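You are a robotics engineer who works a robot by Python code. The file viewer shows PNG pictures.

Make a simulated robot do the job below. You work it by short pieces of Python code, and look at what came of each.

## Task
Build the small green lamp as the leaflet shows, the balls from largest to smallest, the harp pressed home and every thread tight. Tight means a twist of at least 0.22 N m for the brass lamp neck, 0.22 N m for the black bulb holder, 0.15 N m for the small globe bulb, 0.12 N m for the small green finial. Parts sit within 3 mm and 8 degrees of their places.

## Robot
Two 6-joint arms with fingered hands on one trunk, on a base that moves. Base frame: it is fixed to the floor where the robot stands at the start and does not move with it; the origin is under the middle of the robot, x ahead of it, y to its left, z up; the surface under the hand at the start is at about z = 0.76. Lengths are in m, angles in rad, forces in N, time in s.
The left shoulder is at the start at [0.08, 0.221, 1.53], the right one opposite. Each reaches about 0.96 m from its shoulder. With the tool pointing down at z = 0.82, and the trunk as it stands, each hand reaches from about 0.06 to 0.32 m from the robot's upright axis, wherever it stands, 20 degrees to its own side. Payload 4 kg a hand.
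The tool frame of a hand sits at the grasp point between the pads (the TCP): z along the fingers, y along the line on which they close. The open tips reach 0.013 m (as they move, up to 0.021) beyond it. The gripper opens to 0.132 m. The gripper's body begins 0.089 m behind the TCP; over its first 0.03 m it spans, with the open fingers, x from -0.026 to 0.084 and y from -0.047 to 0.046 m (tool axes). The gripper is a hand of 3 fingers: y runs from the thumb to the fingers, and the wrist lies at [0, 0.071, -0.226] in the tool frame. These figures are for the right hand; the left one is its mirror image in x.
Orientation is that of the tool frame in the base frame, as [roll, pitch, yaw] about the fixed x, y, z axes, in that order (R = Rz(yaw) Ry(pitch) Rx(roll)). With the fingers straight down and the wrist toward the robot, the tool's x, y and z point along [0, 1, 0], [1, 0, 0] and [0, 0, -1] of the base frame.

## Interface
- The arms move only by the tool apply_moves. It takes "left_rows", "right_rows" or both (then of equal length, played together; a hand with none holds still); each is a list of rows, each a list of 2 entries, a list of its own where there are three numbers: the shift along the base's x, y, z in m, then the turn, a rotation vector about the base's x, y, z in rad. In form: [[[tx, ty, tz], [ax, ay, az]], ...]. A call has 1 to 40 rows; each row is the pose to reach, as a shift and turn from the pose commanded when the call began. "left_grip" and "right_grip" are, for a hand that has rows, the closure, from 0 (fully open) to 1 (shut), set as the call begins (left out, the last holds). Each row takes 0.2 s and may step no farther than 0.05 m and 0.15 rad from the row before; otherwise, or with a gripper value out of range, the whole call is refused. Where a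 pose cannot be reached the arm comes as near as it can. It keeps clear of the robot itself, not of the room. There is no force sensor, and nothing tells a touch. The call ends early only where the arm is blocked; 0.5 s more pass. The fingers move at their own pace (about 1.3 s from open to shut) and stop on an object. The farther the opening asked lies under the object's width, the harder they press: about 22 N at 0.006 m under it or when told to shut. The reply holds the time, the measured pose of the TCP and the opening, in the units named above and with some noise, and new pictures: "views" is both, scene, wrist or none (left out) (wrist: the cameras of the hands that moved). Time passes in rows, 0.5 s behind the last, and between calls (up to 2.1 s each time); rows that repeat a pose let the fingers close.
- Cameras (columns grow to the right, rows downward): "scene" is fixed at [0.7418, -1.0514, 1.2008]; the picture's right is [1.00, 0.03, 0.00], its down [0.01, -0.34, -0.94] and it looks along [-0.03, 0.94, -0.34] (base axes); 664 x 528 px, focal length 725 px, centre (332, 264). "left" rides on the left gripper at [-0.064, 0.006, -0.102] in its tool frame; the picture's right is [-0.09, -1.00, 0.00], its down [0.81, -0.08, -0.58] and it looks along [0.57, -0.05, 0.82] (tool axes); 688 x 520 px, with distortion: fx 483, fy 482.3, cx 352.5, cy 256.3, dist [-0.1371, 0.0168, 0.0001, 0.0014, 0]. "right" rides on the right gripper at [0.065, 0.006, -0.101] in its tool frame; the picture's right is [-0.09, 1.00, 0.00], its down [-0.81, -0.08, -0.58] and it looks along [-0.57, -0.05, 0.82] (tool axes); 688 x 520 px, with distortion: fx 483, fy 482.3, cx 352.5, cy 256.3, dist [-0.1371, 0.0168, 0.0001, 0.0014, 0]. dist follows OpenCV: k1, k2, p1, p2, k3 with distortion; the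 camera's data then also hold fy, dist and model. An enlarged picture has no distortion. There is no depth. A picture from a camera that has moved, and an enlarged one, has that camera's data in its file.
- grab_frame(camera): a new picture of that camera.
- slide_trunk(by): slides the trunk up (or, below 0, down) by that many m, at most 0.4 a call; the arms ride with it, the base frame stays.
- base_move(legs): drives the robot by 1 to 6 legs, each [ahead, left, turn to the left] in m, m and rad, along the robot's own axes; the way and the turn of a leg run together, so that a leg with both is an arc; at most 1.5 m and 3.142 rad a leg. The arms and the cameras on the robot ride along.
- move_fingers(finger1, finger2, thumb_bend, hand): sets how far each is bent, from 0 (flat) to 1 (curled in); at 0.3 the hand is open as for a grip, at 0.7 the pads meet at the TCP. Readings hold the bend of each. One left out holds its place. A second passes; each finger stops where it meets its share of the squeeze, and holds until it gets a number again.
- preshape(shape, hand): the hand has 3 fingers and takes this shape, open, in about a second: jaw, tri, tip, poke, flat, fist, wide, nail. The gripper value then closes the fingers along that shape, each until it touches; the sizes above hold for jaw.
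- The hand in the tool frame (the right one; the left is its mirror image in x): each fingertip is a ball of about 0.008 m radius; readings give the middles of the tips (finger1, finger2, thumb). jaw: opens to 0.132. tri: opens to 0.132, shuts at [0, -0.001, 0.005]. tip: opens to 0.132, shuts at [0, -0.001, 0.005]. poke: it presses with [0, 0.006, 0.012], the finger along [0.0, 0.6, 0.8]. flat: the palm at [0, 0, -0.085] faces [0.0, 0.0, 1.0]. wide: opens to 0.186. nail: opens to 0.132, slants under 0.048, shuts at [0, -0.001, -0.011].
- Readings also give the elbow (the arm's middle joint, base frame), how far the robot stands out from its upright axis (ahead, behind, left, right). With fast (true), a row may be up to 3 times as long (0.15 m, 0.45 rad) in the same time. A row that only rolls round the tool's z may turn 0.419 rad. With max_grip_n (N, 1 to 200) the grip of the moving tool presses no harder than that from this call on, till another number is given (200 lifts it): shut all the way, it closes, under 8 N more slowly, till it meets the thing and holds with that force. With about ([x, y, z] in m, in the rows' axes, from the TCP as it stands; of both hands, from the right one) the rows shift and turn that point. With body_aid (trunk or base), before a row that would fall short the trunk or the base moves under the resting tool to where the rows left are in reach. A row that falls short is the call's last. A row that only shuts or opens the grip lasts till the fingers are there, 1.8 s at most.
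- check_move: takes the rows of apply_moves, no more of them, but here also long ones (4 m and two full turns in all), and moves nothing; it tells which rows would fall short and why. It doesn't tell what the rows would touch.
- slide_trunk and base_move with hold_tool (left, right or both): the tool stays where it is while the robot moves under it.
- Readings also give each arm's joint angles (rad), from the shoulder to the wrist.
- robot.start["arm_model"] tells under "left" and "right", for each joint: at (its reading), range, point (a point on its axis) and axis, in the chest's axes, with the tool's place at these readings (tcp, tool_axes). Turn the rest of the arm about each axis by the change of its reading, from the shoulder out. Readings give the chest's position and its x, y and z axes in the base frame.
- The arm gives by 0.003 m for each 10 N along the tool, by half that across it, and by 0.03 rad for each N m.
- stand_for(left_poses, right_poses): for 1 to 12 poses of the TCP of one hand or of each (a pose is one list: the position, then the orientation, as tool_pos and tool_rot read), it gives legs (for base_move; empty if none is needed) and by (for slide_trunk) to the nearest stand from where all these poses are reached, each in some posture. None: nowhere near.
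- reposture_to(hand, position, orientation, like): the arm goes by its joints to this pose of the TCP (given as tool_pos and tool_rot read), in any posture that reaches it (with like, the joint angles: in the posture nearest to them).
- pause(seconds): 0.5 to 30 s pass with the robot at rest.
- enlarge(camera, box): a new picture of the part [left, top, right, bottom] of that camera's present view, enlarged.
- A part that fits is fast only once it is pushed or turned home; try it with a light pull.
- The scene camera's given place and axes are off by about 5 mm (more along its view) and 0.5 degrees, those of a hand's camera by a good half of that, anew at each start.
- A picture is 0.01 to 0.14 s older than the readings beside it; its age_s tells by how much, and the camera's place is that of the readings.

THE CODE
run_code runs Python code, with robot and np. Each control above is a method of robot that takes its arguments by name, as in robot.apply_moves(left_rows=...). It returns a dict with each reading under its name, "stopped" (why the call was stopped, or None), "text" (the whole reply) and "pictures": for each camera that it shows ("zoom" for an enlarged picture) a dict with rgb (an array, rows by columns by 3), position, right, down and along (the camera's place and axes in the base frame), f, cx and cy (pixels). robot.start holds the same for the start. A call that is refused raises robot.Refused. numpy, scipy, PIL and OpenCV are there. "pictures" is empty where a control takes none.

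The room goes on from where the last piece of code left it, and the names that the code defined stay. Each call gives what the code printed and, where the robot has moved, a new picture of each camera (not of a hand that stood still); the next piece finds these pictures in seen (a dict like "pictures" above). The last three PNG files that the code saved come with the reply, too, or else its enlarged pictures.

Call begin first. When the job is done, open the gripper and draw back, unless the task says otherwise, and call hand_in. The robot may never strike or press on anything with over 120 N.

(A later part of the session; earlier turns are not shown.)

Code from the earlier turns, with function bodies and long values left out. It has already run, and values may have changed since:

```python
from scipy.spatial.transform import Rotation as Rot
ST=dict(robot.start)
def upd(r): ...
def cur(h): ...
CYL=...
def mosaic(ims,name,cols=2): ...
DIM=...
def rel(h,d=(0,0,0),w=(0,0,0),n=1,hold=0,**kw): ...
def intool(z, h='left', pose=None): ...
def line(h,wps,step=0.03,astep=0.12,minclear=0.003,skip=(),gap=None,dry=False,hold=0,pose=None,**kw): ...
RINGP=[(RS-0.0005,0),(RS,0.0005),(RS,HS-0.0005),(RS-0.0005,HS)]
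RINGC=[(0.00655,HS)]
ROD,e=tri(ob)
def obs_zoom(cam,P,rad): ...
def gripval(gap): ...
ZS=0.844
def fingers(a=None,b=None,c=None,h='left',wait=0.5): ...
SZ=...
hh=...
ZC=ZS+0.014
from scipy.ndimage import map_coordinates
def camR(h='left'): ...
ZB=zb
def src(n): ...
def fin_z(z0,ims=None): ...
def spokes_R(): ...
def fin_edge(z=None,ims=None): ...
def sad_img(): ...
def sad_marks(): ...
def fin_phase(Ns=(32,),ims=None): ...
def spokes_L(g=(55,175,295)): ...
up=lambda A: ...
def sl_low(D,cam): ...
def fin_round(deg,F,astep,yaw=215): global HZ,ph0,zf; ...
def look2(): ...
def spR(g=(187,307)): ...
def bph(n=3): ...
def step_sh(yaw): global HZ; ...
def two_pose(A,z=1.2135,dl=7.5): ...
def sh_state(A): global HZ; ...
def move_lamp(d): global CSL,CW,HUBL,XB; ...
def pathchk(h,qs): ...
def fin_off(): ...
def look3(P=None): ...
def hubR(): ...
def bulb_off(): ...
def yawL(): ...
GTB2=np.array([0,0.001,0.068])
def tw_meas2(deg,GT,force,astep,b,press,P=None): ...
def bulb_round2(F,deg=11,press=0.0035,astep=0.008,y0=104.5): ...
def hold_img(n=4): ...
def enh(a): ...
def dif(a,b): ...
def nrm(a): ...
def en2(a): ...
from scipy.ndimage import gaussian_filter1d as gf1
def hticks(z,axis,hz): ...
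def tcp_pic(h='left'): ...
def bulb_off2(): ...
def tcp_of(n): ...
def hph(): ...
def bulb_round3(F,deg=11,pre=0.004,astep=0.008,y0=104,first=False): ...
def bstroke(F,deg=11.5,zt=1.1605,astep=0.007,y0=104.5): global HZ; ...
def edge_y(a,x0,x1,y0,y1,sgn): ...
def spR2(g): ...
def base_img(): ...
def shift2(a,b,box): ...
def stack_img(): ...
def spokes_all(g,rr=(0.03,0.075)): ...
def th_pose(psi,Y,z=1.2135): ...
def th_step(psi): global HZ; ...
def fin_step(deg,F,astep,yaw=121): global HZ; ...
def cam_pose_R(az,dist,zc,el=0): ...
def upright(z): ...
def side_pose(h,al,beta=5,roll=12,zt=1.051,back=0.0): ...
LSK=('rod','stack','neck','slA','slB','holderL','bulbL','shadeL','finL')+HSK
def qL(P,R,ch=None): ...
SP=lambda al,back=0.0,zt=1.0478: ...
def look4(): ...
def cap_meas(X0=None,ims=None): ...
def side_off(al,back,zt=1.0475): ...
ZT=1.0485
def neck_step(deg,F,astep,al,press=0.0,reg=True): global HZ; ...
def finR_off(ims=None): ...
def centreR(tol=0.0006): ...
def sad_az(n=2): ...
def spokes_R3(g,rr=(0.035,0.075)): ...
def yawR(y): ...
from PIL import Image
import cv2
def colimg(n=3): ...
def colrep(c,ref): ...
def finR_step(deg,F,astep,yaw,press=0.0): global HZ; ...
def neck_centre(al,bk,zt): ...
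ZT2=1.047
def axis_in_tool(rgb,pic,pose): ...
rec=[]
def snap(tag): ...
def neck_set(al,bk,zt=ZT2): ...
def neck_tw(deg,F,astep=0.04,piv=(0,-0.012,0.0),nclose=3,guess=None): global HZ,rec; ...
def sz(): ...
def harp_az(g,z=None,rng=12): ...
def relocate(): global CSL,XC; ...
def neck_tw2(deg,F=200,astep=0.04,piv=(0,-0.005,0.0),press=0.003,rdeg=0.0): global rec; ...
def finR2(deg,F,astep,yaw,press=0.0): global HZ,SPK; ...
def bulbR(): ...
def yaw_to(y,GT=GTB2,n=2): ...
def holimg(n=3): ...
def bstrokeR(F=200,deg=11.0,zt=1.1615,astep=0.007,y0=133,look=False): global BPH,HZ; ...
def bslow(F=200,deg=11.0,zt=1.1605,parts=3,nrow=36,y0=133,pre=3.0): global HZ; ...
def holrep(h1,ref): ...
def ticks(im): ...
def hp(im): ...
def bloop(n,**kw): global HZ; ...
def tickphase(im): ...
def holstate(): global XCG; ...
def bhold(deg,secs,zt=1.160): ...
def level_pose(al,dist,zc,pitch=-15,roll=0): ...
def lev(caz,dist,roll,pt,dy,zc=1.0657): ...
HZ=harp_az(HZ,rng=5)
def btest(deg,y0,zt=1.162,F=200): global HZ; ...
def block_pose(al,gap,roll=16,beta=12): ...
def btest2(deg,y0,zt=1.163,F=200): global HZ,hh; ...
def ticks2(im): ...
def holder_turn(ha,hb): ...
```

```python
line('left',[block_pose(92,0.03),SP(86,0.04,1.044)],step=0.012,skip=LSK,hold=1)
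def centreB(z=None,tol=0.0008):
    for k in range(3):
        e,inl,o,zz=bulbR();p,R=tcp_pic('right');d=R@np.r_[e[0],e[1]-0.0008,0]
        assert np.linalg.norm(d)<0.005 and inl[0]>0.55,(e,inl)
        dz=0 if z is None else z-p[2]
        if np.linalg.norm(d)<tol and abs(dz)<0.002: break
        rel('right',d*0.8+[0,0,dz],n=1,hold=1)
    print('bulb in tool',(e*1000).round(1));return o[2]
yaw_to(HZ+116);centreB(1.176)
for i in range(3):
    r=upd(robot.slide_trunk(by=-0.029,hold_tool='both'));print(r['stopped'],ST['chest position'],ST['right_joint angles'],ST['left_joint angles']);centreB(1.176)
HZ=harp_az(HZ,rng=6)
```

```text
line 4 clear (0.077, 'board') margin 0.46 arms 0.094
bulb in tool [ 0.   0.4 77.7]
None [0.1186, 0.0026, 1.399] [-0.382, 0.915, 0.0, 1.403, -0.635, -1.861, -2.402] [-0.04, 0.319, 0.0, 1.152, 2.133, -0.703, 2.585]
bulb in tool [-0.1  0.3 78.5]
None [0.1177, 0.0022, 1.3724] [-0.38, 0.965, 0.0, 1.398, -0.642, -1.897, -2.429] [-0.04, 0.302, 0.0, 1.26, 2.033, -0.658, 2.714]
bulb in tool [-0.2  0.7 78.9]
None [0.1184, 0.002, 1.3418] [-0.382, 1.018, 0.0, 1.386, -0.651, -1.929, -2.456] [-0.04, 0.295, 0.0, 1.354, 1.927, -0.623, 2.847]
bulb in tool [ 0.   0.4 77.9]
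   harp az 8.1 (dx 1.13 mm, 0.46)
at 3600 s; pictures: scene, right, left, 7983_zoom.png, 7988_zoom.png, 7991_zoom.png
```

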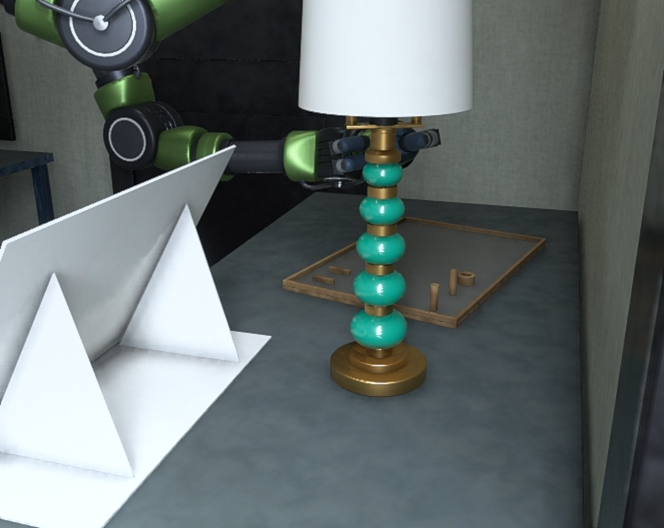

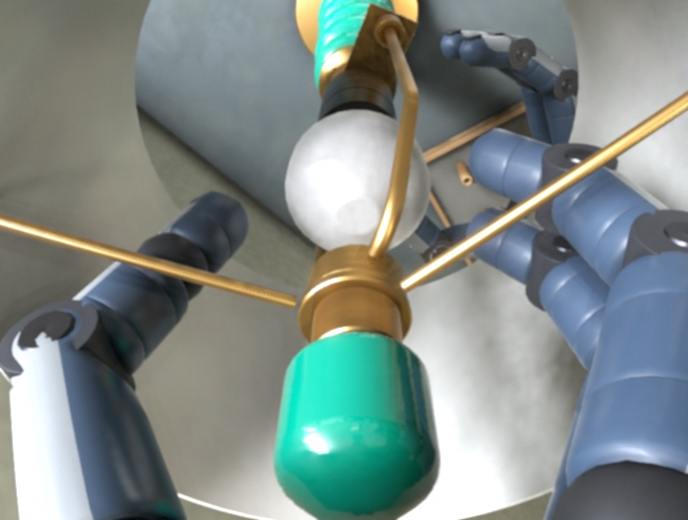

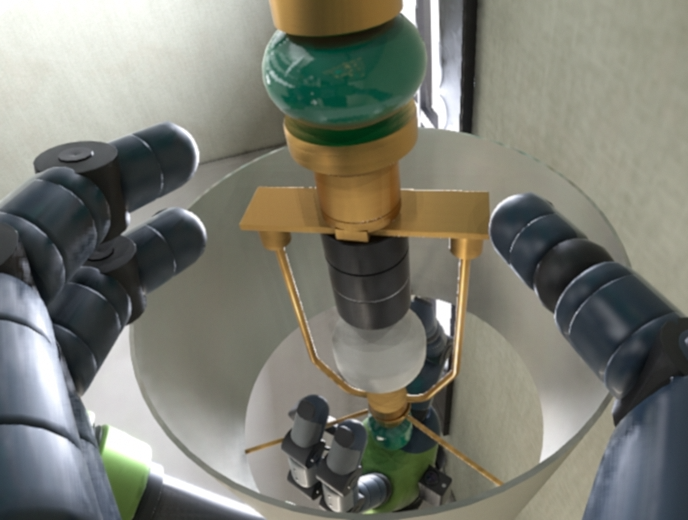

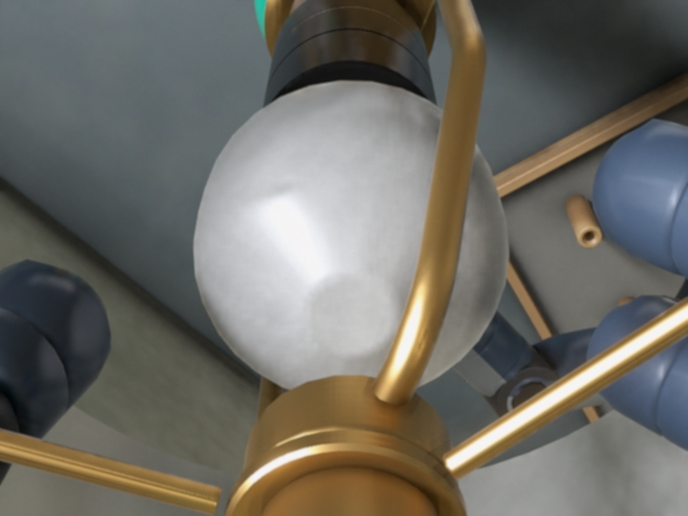

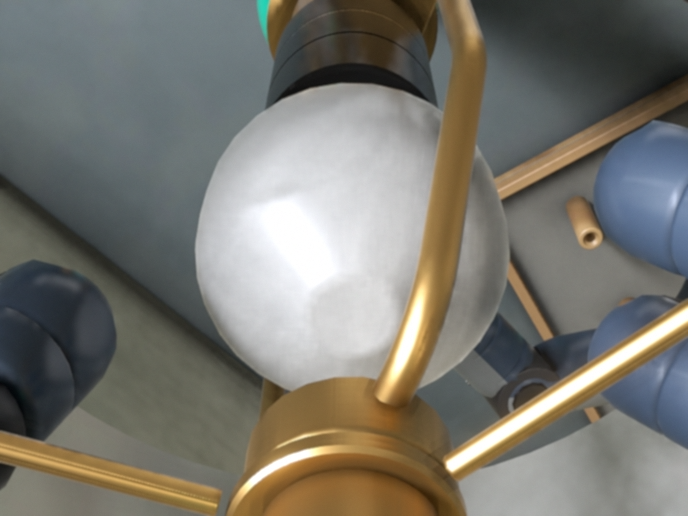

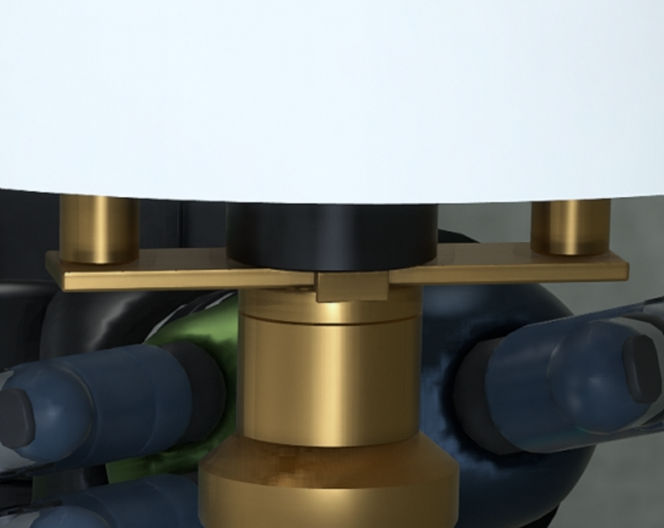

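```python
fingers(0.53,0.53,0.55)
line('left',[SP(77,0.015,1.0455),SP(77,-0.002,ZT2)],step=0.01,skip=LSK,hold=1)
neck_centre(77,-0.003,ZT2)
Z0=[[0,0,0],[0,0,0]]
def tipsmm(h): return (np.array(ST[h+'_fingertips'])*1000).round(1).tolist()
def both_tw(ldeg,rdeg,FL,zt=1.161,nrow=6,piv=(0,-0.003,0.002)):
    global rec,HZ
    yaw_to(HZ+(121 if rdeg>4 else 117));centreB();b0=base_img();rec=[]
    POSE=cur('left');PIC=intool(robot.grab_frame(camera='left')['pictures']['left'],'left',POSE);R1=POSE[1];snap('open')
    p,R=tcp_pic('right');rel('right',[0,0,zt-p[2]],n=3,hold=1)
    upd(robot.apply_moves(right_rows=[Z0]*3,right_grip=1.0,max_grip_n=200));assert ST['right_finger_gap']>0.03
    if rdeg: rel('right',w=[0,0,-np.radians(rdeg)],n=5,about=(cur('right')[1]@GTB2).tolist())
    upd(robot.apply_moves(left_rows=[Z0]*3,left_grip=1.0,max_grip_n=FL));snap('closed');A=None;tp=np.array(ST['left_fingertips'])
    if tp[1,1]-tp[2,1]>0.029 and ldeg:
        r=upd(robot.apply_moves(left_rows=[[[0,0,0],[0,0,-np.radians(ldeg)*i/nrow]] for i in range(1,nrow+1)],about=(R1@np.array(piv)).tolist(),views='wrist'))
        z=r['pictures']['left'];A=np.array([z['right'],z['down'],z['along']]).T;rec.append(('twisted',ST['t'],z['rgb'],rec[-1][3],tipsmm('left')))
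    upd(robot.apply_moves(left_rows=[Z0]*2,left_grip=gripval(0.056)));print('R',tipsmm('right'))
    upd(robot.move_fingers(hand='right',finger1=0.52,finger2=0.52,thumb_bend=0.52));upd(robot.pause(seconds=0.5));B,_=camR('left');snap('released')
    p,R=tcp_pic('right');rel('right',[0,0,1.174-p[2]],n=2,hold=1)
    if A is not None: w=Rot.from_matrix(B@A.T).as_rotvec();print('left spring',w.round(4),'-> %.2f'%(-w[2]/0.03))
    for tag,t,a,b,tips in rec:
        try: print(tag,t,axis_in_tool(a,PIC,POSE),tips)
        except Exception as e: print(tag,'ERR',tips)
    mosaic([r[2][100:420,120:580] for r in rec]+[r[3][60:380,130:590] for r in rec],'/tmp/a.png',len(rec))
    print('base px',shift2(b0,base_img(),(60,300,600,528)));HZ=harp_az(HZ,rng=8)
both_tw(7,7,12)
```

```text
tips [[-11.6, 37.4, 4.5], [11.7, 37.1, 5.2], [0.5, -33.5, 4.4]] [0.53, 0.53, 0.55]
line 5 clear (0.101, 'board') margin 0.15 arms 0.108
off [0.6 1.5 2.2] [0.63] 0.6
off [-0.  -0.1  1.7] [0.63] 0.59
off [ 1.1 -0.1 -0.1] [0.69] 0.67
off [-0.3  1.2 -1.3] [0.67] 0.63
bulb in tool [-0.1  1.1 78. ]
R [[11.9, 22.1, 5.1], [-11.4, 25.4, 4.8], [-0.5, -24.4, 3.3]]
left spring [-0.002  -0.0023 -0.0024] -> 0.08
open 3607.4 (array([ 6.7, -0.6,  3.5]), 0.6) [[-11.6, 37.4, 4.5], [11.7, 37.1, 5.2], [0.5, -33.5, 4.4]]
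closed 3613.1 (array([ 6.9, -1.2,  2.4]), 0.56) [[-12.3, 27.5, 4.6], [12.9, 17.9, 5.5], [0.2, -21.0, 3.5]]
twisted 3614.9 (array([ 7.2, -1. ,  3.2]), 0.56) [[-12.0, 28.3, 6.1], [11.6, 18.0, 6.3], [0.2, -21.0, 3.5]]
released 3617.9 (array([ 7.1, -1.2,  6.2]), 0.6) [[-12.0, 36.0, 4.9], [12.1, 36.6, 4.7], [-0.5, -35.6, 4.5]]
base px [ 0.08 -0.12]
   harp az 8.3 (dx 1.13 mm, 0.49)
at 3619 s; pictures: scene, right, left, a.png
```

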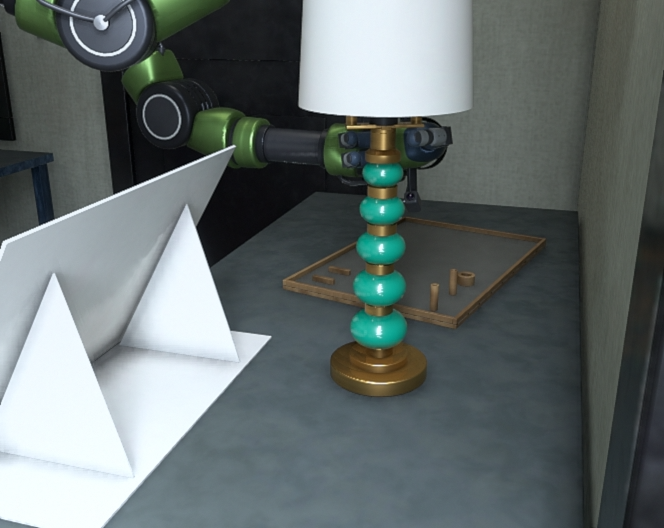

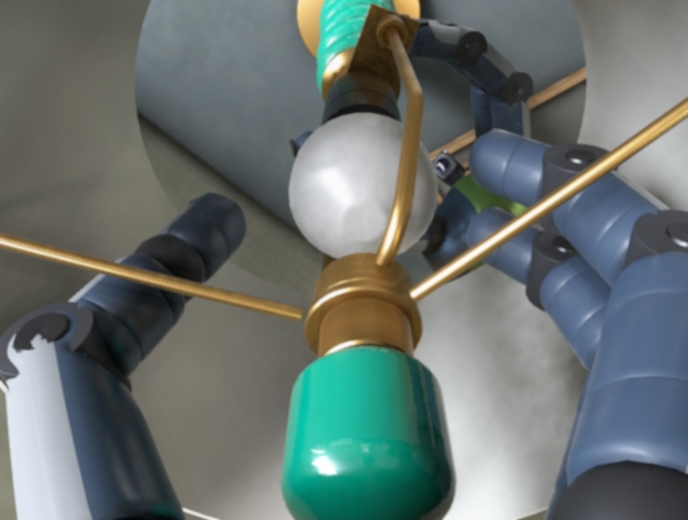

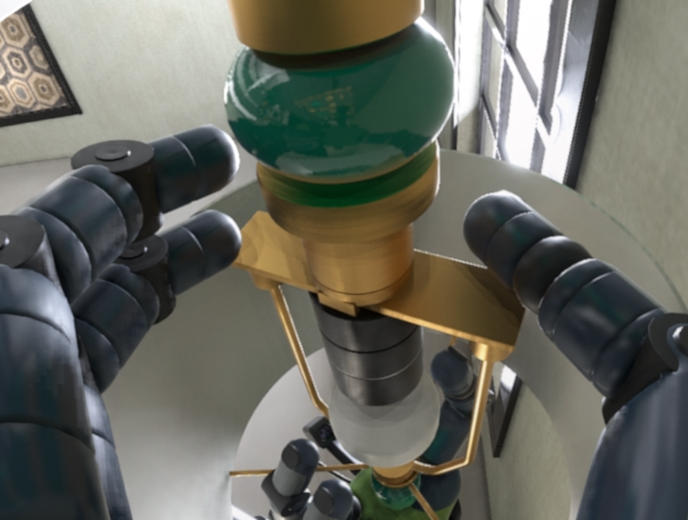

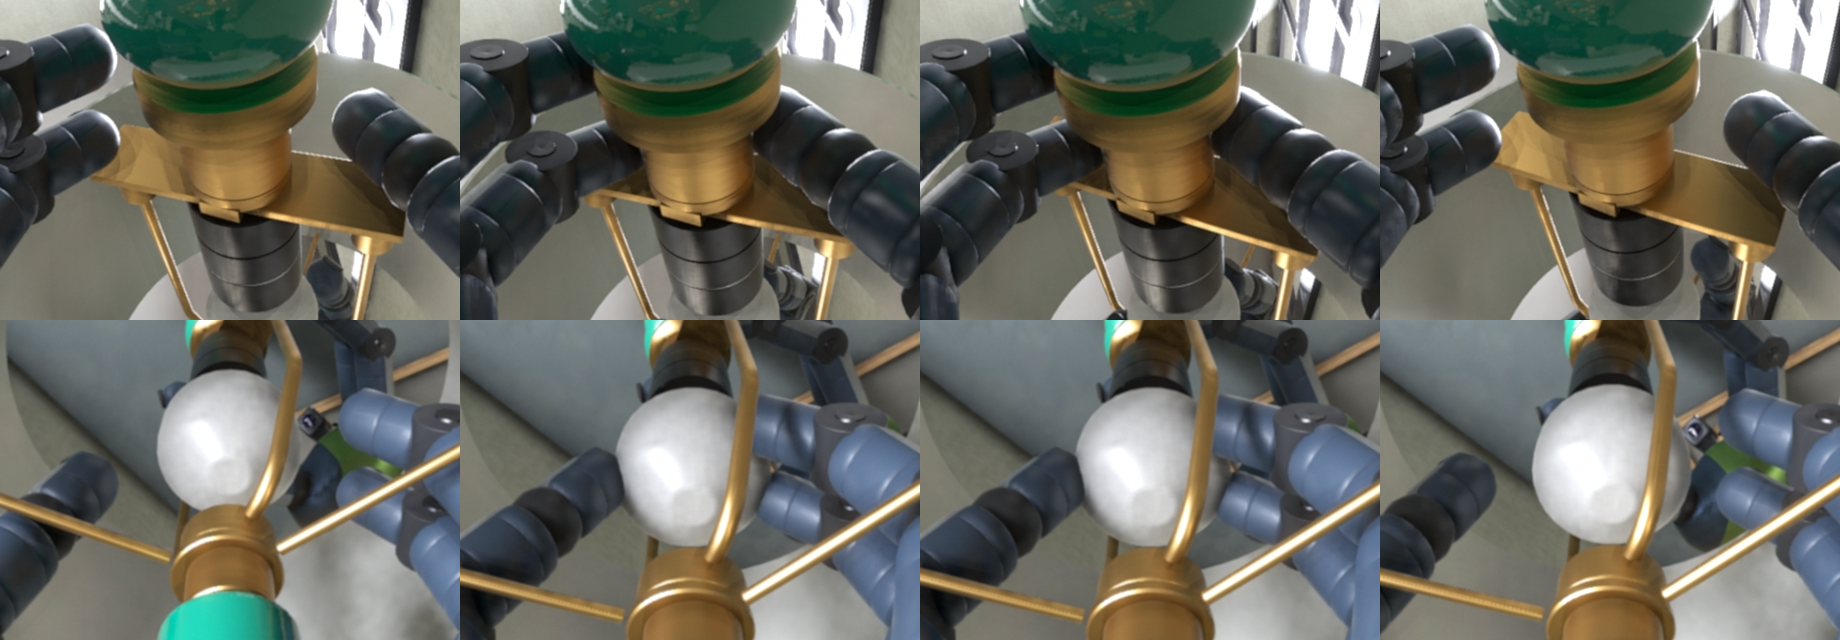

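```python
def locktest(deg=3.5):
    global HZ
    h='right';yaw_to(HZ+114);centreB();hz0=harp_az(HZ,rng=5);p,R=tcp_pic(h);rel(h,[0,0,1.164-p[2]],n=3,hold=1)
    upd(robot.apply_moves(right_rows=[Z0]*3,right_grip=1.0,max_grip_n=200));assert ST['right_finger_gap']>0.028
    rel(h,w=[0,0,np.radians(deg)],n=5,about=(cur(h)[1]@GTB2).tolist());A=camR(h)[0]
    upd(robot.move_fingers(hand=h,finger1=0.52,finger2=0.52,thumb_bend=0.52));upd(robot.pause(seconds=0.5));B,_=camR(h)
    p,R=tcp_pic(h);rel(h,[0,0,1.174-p[2]],n=2,hold=1);HZ=harp_az(HZ,rng=7)
    print('LOCK TEST: hand %.1f, neck followed %.1f, T %.2f'%(deg,HZ-hz0,-Rot.from_matrix(B@A.T).as_rotvec()[2]/0.03));return HZ-hz0
locktest()
```

```text
bulb in tool [-0.4  1.4 74.4]
   harp az 8.3 (dx 1.13 mm, 0.49)
   harp az 11.1 (dx 1.13 mm, 0.50)
LOCK TEST: hand 3.5, neck followed 2.8, T -0.13
at 3625 s; pictures: scene, right, 8057_zoom.png, 8060_zoom.png, 8072_zoom.png
```

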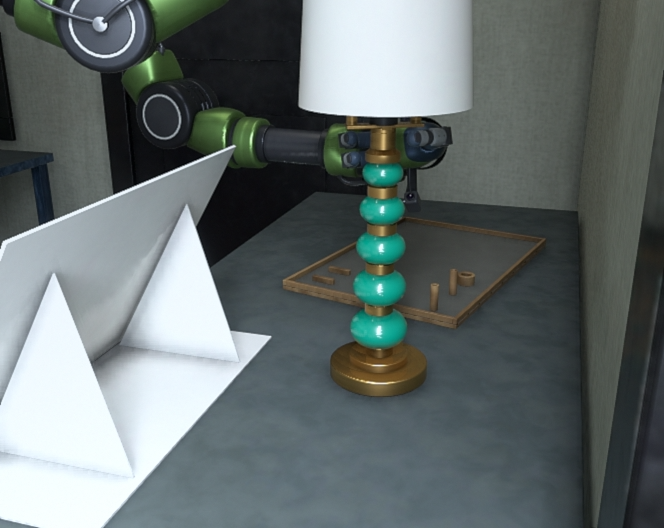

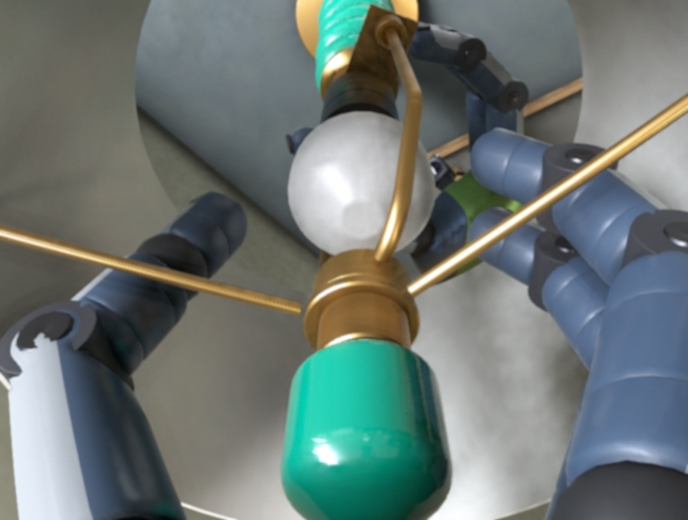

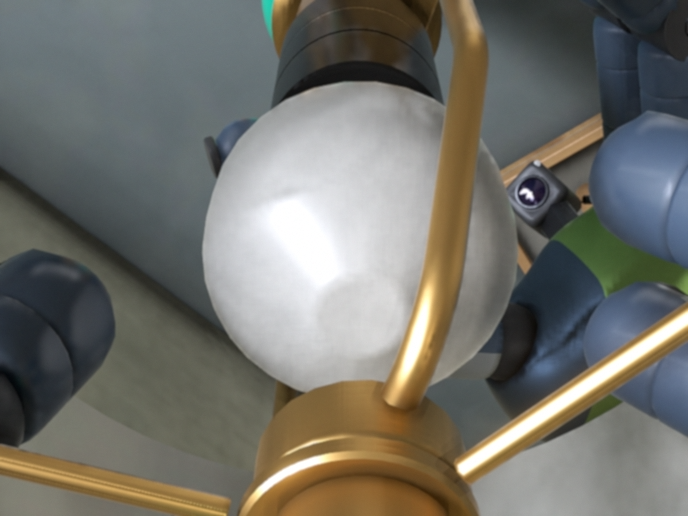

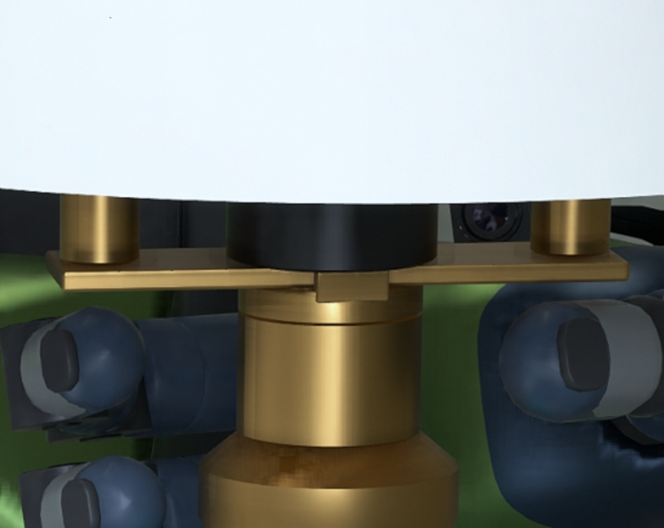

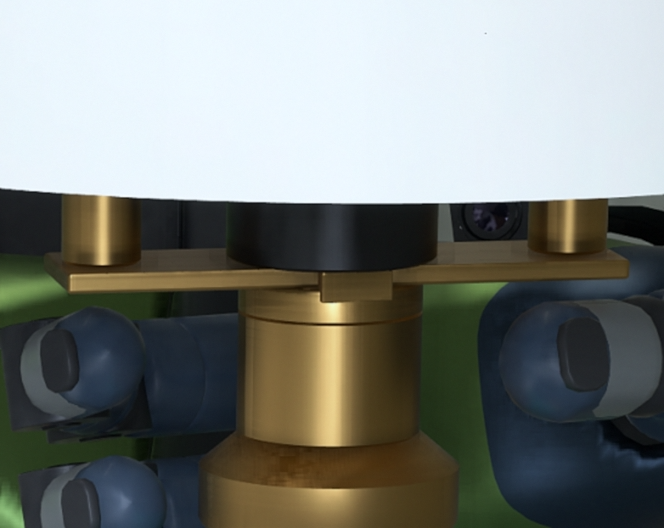

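```python
import linecache,re
keys=[k for k in linecache.cache if re.match(r'code\d+$',k)]
cells={int(k[4:]):''.join(linecache.cache[k][2]) for k in keys if len(linecache.cache[k])>=3}
neck_set(79,-0.0036)
both_tw(13,0,200,nrow=6)
```

```text
off [-0.5 -2.2  0.3] [0.71] 0.64
off [ 0.7 -1.4  1.3] [0.68] 0.68
off [-0.4  0.   0.2] [0.71] 0.55
bulb in tool [-0.3  0.8 76.1]
R [[12.1, 22.4, 4.3], [-12.1, 24.8, 5.0], [0.3, -25.5, 4.0]]
left spring [ 0.0017 -0.0053 -0.0056] -> 0.19
open 3629.8 (array([ 7.5, -1. ,  3.5]), 0.56) [[-12.0, 36.0, 4.9], [12.1, 36.6, 4.7], [-0.5, -35.6, 4.5]]
closed 3634.2 (array([ 8. , -1.3,  0.8]), 0.56) [[-12.0, 27.5, 5.2], [11.9, 17.2, 4.6], [0.3, -20.2, 2.7]]
twisted 3635.9 (array([ 1.7,  1.9, 11.4]), 0.42) [[-12.0, 27.5, 5.2], [12.1, 17.6, 4.1], [0.0, -18.1, 1.9]]
released 3639.5 (array([ 7.3, -0.6,  4.7]), 0.59) [[-12.2, 35.9, 6.0], [12.0, 35.6, 5.5], [-0.5, -37.2, 4.4]]
base px [-0.07 -0.07]
   harp az 11.5 (dx 1.13 mm, 0.46)
at 3640 s; pictures: scene, left, a.png
```

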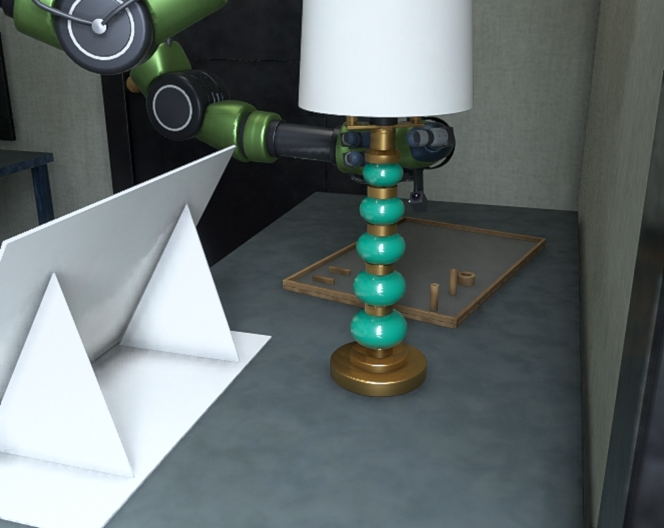

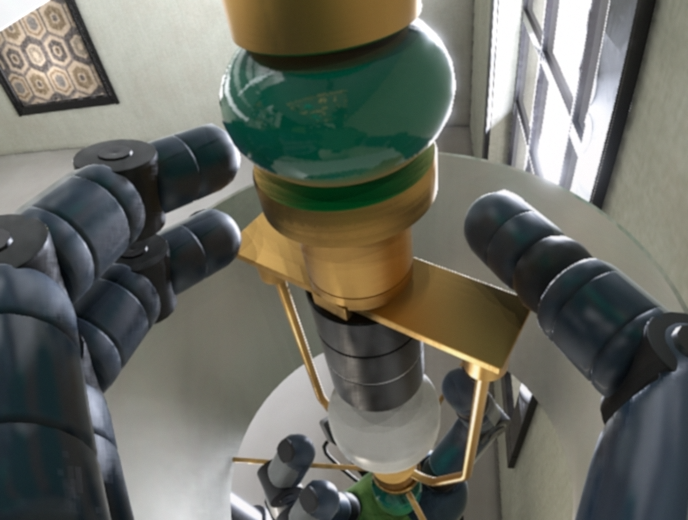

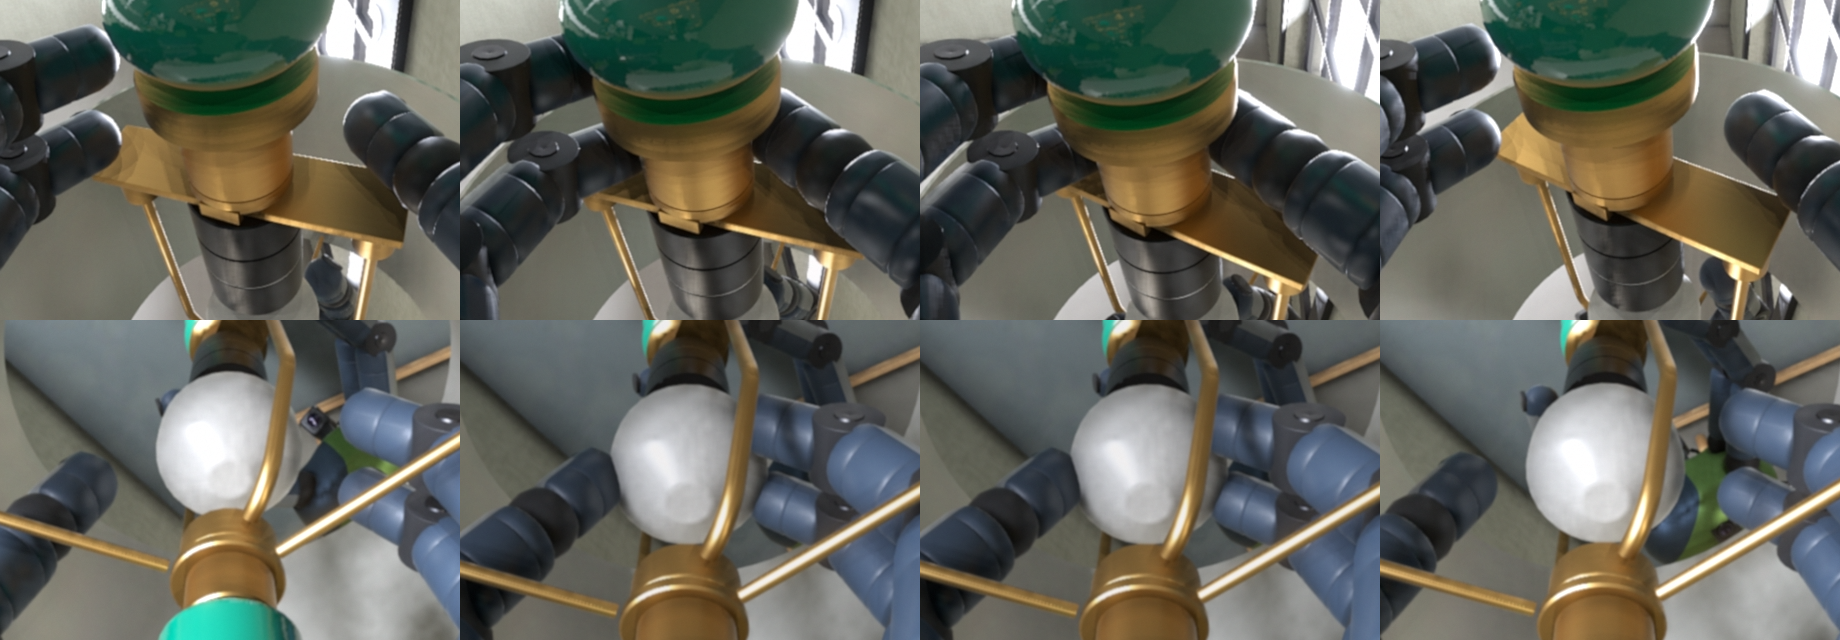

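```python
neck_set(79,-0.0015)
both_tw(17,4.5,200,nrow=7)
```

```text
off [ 1.2  0.8 -1.6] [0.66] 0.48
off [ 0.9  1.5 -0.5] [0.67] 0.58
off [ 0.2 -0.  -0.5] [0.67] 0.64
bulb in tool [ 0.3  1.1 73.4]
R [[12.3, 20.8, 4.7], [-11.7, 25.1, 4.7], [0.4, -24.8, 3.0]]
left spring [ 0.001  -0.0033 -0.0073] -> 0.24
open 3644.5 (array([ 6.3, -1.2,  4.6]), 0.7) [[-12.2, 35.9, 6.0], [12.0, 35.6, 5.5], [-0.5, -37.2, 4.4]]
closed 3650.1 (array([ 6.3, -1.2,  3.4]), 0.6) [[-11.7, 28.9, 5.0], [12.3, 18.2, 4.9], [1.0, -21.3, 2.6]]
twisted 3652.0 (array([ 5.7, -0.4,  3.6]), 0.64) [[-11.7, 28.9, 5.0], [12.3, 18.2, 4.9], [0.1, -18.9, 2.0]]
released 3655.0 (array([ 7.2, -1.3,  7.3]), 0.54) [[-13.0, 37.3, 5.1], [12.3, 36.3, 5.4], [0.3, -36.9, 4.4]]
base px [-0.   -0.02]
   harp az 7.4 (dx 1.13 mm, 0.47)
at 3656 s; pictures: scene, left, a.png
```

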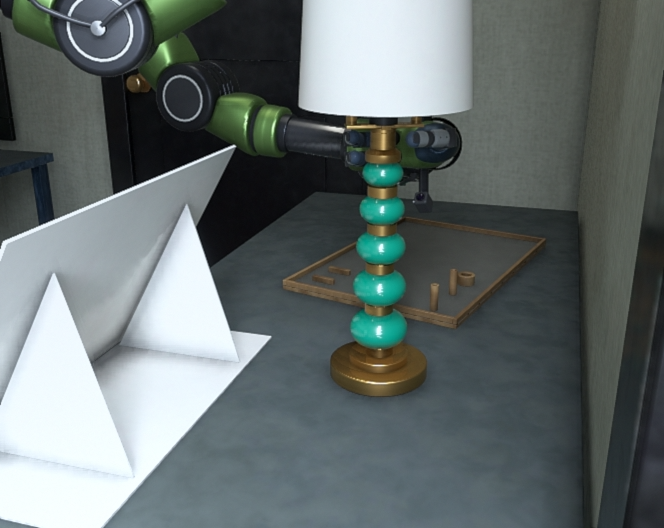

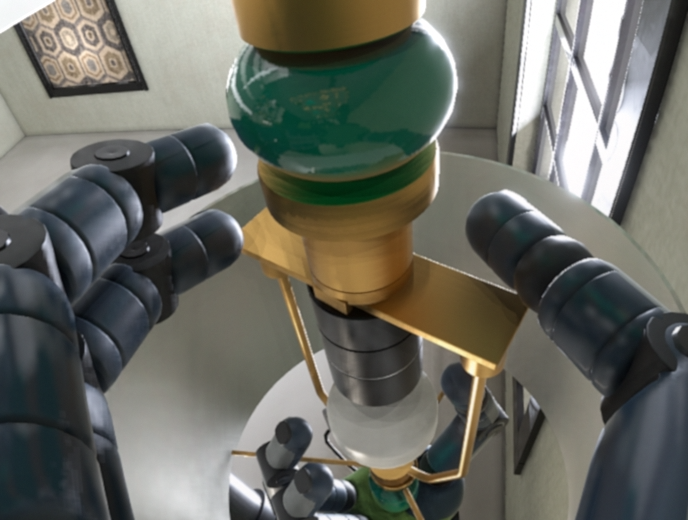

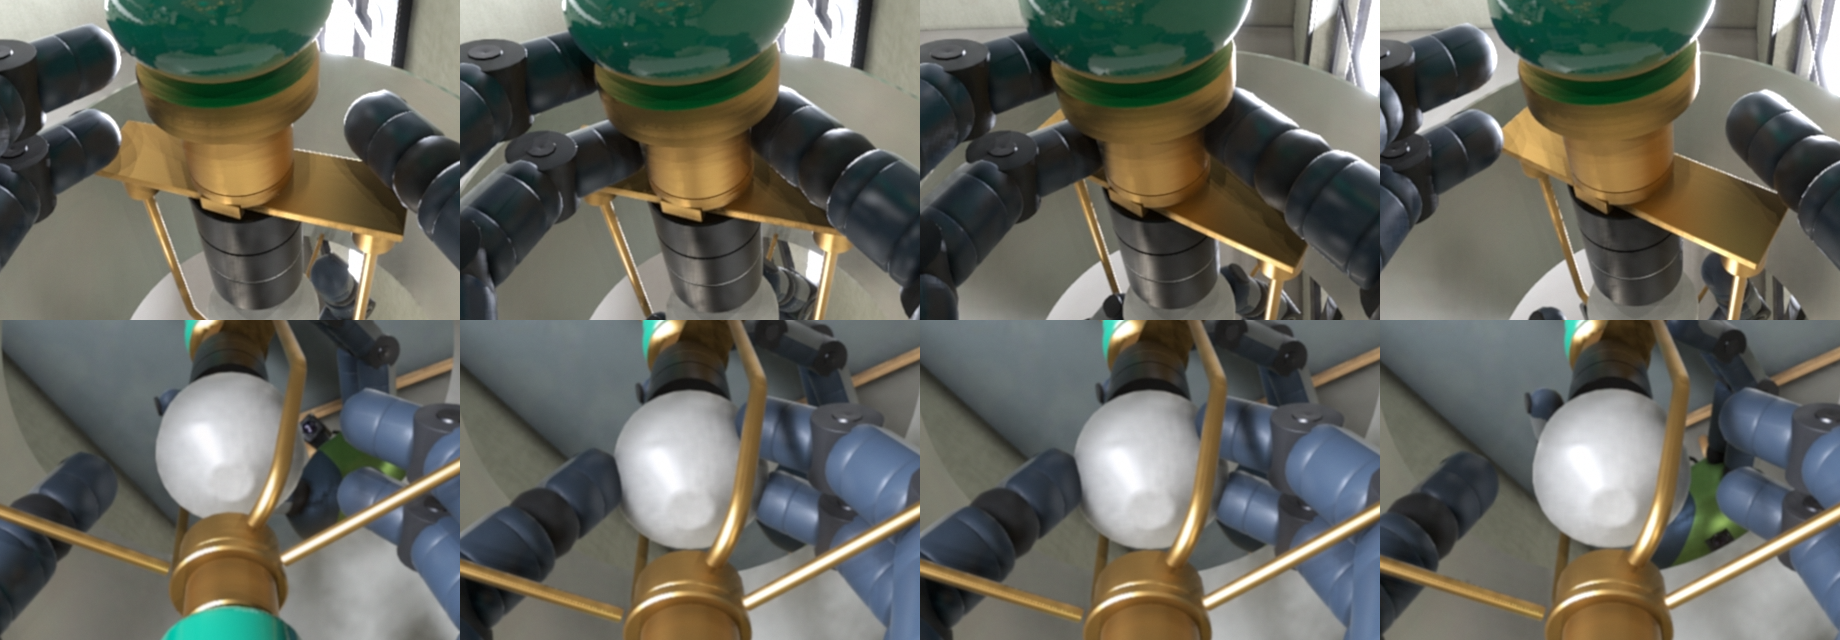

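```python
neck_set(80,-0.0012)
line('left',[SP(a,-0.0012,ZT2) for a in (72,64,57)],skip=LSK,dry=True)
both_tw(22,1.0,200,nrow=8)
locktest()
```

```text
off [ 0.6 -1.5 -1. ] [0.63] 0.65
off [ 0.5 -0.9  0.1] [0.67] 0.68
off [ 0.  -0.2  1.9] [0.66] 0.62
off [-0.2  0.3 -0.9] [0.62] 0.6
line 6 clear (0.11, 'board') margin 0.15 arms 0.103
bulb in tool [-0.2  1.1 73.9]
R [[11.6, 21.9, 5.8], [-11.3, 25.3, 5.5], [0.2, -23.7, 3.4]]
left spring [ 0.0035 -0.0062 -0.0061] -> 0.20
open 3660.5 (array([ 6.8, -1.8,  5.4]), 0.62) [[-13.0, 37.3, 5.1], [12.3, 36.3, 5.4], [0.3, -36.9, 4.4]]
closed 3666.2 (array([ 0.9, -0.6, 19.3]), 0.55) [[-11.9, 27.5, 5.8], [12.3, 17.1, 5.6], [0.3, -21.1, 2.4]]
twisted 3668.4 (array([ 6.4, -0.6,  4.3]), 0.66) [[-11.9, 27.5, 5.8], [12.2, 16.7, 5.6], [-0.3, -18.9, 2.6]]
released 3671.4 (array([ 7.3, -1.3,  7.5]), 0.63) [[-11.5, 36.2, 5.1], [12.5, 36.0, 5.7], [-0.5, -37.3, 4.2]]
base px [ 0.02 -0.03]
   harp az 8.2 (dx 1.28 mm, 0.50)
bulb in tool [ 0.7  1.1 75.5]
   harp az 7.9 (dx 1.21 mm, 0.50)
   harp az 10.8 (dx 1.28 mm, 0.51)
LOCK TEST: hand 3.5, neck followed 2.9, T -0.10
at 3679 s; pictures: scene, left, a.png
```

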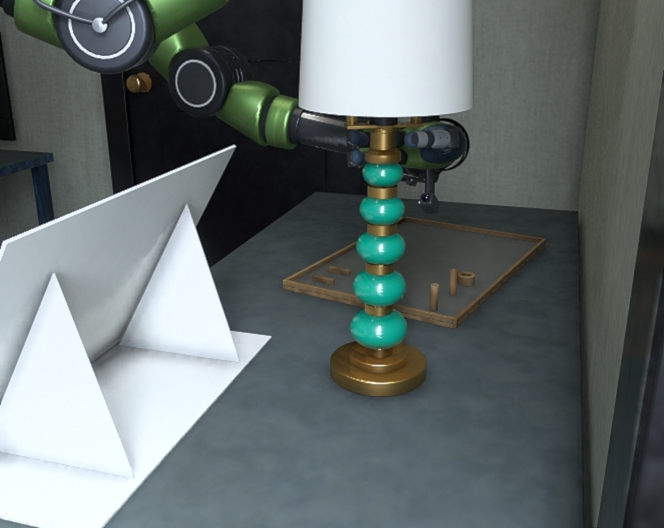

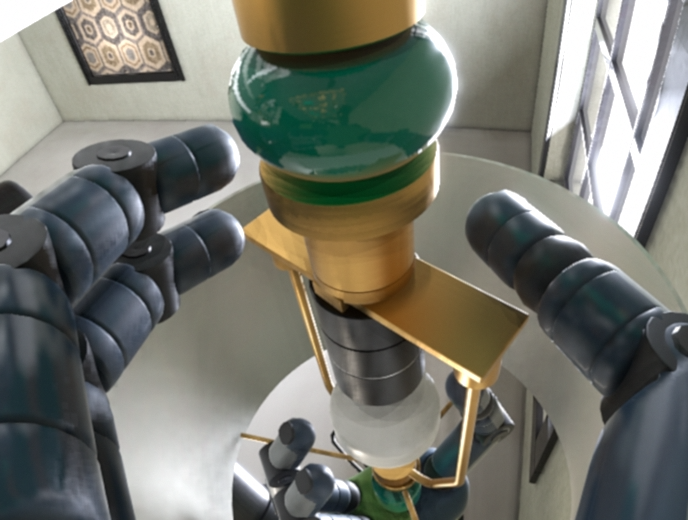

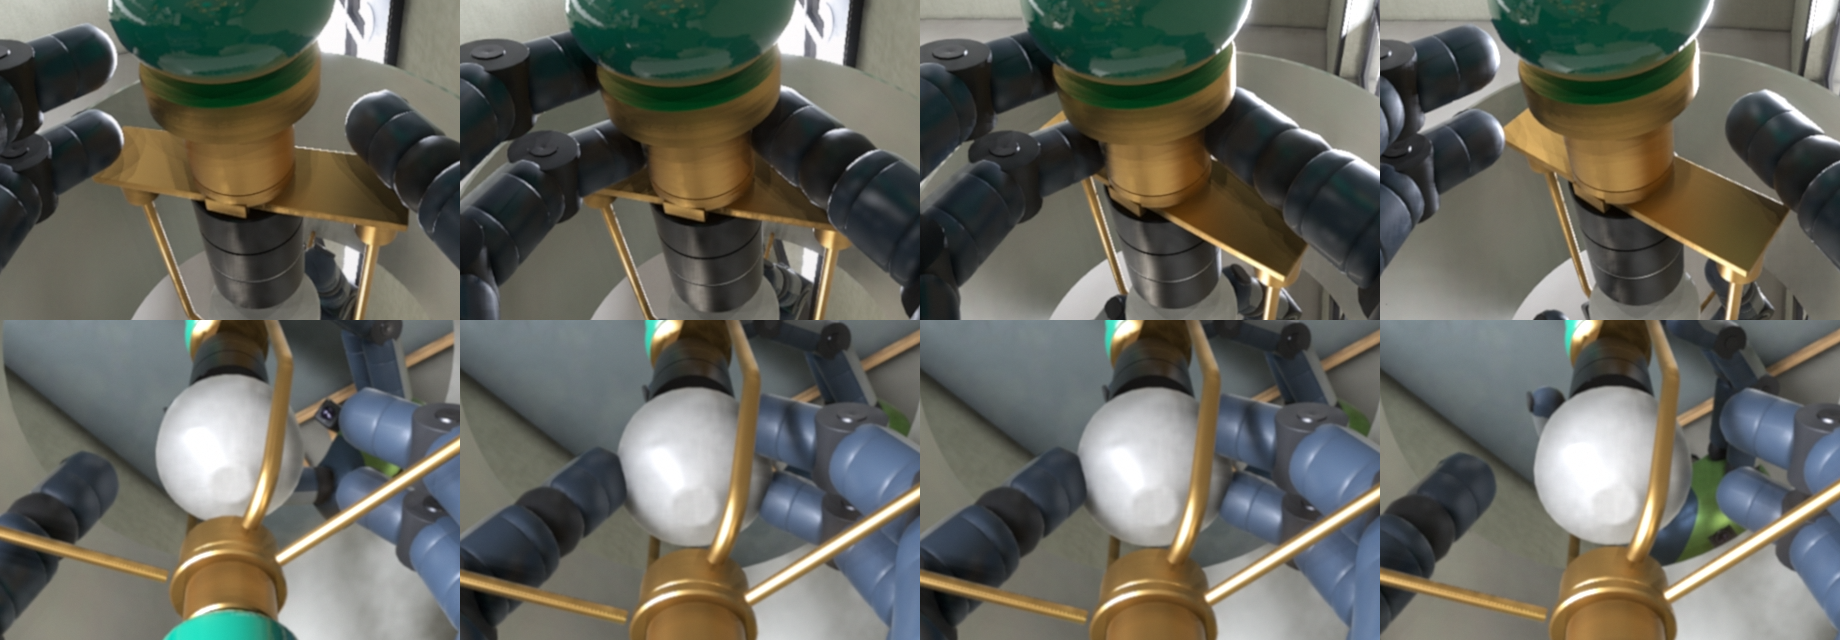

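```python
line('left',[SP(62,0.0,1.046),SP(72,0.03,1.045),SP(80,0.07,1.043)],step=0.012,skip=LSK,hold=1)
print(RINGP,RINGC,DIM if len(str(DIM))<1500 else list(DIM),ZS,ZB,ZC,SZ,ZT,CYL['base'],CYL['base2'])
for n in sorted(cells):
    if n<150 and re.search(r'^(ZS|ZB|ZC|BALL|RINGP)\s*=|;(ZS|ZB|ZC)\s*=',cells[n],re.M): print(n,re.findall(r'(?:ZS|ZB|ZC|BALL|RINGP)\s*=[^;\n]*',cells[n]))
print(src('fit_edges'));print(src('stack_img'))
```

```text
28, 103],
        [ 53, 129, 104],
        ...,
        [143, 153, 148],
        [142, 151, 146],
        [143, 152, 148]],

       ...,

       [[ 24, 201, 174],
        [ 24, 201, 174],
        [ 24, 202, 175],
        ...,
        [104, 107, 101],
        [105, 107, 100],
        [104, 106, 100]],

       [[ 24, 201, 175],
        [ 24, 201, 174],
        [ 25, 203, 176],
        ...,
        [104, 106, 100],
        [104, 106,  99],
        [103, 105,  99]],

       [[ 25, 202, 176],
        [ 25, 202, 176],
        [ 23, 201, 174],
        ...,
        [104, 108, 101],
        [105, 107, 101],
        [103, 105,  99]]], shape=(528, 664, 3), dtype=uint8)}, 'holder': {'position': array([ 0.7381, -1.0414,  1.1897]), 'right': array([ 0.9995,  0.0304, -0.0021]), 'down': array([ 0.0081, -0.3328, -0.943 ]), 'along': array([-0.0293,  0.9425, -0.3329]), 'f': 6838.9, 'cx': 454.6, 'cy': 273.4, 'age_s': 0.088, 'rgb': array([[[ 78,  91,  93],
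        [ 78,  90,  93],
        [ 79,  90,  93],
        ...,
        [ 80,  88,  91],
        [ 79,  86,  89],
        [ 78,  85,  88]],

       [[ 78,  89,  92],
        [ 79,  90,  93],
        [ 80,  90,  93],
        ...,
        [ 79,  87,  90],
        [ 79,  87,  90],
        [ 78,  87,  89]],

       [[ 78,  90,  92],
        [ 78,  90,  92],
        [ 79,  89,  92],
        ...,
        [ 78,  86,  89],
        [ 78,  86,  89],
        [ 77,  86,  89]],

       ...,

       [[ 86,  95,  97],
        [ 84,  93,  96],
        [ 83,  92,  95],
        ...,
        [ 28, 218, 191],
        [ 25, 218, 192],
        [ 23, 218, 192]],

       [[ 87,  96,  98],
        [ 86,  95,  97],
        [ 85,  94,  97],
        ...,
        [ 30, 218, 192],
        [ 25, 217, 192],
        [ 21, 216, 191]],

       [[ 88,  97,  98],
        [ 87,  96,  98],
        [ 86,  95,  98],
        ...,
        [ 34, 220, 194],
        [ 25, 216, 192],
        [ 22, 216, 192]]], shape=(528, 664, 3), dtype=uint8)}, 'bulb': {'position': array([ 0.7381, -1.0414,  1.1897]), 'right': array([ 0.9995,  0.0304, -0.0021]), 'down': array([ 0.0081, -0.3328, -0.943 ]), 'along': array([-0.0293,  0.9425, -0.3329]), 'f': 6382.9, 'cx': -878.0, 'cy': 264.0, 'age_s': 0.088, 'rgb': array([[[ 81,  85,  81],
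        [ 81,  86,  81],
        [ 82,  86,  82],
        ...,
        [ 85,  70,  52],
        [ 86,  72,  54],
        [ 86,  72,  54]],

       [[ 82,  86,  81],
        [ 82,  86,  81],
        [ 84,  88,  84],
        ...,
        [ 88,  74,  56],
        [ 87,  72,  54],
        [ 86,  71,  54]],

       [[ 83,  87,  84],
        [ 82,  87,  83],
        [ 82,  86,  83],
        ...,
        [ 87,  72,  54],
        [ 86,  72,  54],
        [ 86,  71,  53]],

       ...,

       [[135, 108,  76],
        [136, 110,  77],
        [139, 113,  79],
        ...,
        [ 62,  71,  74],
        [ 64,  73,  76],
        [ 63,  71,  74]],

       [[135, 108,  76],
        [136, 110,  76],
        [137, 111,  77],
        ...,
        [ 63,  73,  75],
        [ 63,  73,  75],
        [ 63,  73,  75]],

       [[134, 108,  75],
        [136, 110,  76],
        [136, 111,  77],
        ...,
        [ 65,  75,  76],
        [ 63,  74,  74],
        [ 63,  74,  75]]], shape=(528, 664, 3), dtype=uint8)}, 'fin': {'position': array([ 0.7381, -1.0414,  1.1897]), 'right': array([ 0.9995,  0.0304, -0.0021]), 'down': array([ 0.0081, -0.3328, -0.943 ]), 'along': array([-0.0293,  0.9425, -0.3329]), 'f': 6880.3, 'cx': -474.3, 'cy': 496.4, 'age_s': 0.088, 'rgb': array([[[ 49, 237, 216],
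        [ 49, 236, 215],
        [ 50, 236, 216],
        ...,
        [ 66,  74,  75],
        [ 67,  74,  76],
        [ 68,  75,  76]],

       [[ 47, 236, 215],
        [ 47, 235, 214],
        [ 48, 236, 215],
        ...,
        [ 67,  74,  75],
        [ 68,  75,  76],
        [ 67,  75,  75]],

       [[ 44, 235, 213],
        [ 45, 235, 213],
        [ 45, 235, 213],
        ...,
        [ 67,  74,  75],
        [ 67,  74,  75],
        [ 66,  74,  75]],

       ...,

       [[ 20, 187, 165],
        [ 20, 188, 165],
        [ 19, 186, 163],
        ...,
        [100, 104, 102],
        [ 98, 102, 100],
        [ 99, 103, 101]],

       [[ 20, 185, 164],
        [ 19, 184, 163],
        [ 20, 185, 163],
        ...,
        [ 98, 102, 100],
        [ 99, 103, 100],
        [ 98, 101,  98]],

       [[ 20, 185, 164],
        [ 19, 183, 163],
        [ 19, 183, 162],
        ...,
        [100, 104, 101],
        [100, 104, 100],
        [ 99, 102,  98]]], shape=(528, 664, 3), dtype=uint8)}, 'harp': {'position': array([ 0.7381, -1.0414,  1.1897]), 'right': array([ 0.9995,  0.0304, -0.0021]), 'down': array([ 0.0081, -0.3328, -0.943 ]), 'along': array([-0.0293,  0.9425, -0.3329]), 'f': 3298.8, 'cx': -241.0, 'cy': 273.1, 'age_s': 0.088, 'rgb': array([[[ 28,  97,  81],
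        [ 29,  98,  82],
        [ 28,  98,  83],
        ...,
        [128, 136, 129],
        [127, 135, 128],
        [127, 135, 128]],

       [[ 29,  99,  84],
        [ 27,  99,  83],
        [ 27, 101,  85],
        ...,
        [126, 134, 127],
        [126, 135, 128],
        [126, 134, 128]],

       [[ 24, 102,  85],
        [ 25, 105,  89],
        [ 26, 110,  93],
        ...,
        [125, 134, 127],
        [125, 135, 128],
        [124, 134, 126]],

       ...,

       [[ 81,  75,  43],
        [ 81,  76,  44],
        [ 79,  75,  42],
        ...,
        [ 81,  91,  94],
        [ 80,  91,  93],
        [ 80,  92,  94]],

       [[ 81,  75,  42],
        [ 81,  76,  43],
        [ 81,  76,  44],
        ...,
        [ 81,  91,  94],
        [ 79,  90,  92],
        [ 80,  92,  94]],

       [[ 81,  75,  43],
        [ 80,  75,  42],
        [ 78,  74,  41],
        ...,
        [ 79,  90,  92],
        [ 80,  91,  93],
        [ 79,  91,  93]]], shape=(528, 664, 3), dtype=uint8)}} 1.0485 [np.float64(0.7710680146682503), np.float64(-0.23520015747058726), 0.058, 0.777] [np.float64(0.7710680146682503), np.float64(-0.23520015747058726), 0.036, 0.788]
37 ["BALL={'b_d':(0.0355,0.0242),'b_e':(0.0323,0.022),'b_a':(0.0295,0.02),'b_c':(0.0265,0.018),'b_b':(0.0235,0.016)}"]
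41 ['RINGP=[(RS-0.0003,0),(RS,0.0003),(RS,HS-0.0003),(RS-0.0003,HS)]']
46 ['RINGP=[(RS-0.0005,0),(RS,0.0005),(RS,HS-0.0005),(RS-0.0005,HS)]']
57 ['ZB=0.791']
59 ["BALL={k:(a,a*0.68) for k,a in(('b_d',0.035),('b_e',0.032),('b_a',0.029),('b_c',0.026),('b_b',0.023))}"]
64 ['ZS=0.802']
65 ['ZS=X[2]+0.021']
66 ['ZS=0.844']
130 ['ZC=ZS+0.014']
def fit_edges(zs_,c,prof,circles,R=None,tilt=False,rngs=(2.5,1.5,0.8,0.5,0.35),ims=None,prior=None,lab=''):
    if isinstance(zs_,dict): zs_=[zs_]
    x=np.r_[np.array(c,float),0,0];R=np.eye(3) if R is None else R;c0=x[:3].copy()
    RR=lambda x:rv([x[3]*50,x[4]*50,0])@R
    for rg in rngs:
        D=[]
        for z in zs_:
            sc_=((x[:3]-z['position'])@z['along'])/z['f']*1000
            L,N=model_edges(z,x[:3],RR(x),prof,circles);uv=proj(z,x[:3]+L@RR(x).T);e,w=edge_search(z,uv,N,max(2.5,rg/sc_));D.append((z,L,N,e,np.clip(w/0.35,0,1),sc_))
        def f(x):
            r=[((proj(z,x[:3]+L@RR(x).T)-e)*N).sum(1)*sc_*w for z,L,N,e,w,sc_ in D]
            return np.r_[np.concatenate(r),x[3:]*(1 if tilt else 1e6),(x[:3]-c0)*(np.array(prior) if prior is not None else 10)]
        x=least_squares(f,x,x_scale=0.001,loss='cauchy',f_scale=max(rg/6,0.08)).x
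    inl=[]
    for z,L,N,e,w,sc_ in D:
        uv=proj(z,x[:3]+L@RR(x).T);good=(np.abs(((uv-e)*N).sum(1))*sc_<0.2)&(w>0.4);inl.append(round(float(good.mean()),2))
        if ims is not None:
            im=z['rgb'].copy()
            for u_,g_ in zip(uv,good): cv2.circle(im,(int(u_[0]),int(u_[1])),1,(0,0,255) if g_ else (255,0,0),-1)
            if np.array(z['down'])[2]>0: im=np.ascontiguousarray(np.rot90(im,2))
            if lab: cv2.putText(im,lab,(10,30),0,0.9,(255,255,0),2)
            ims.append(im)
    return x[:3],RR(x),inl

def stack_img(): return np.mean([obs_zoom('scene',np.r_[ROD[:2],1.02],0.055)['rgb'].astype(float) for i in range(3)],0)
at 3682 s; pictures: scene, left
```

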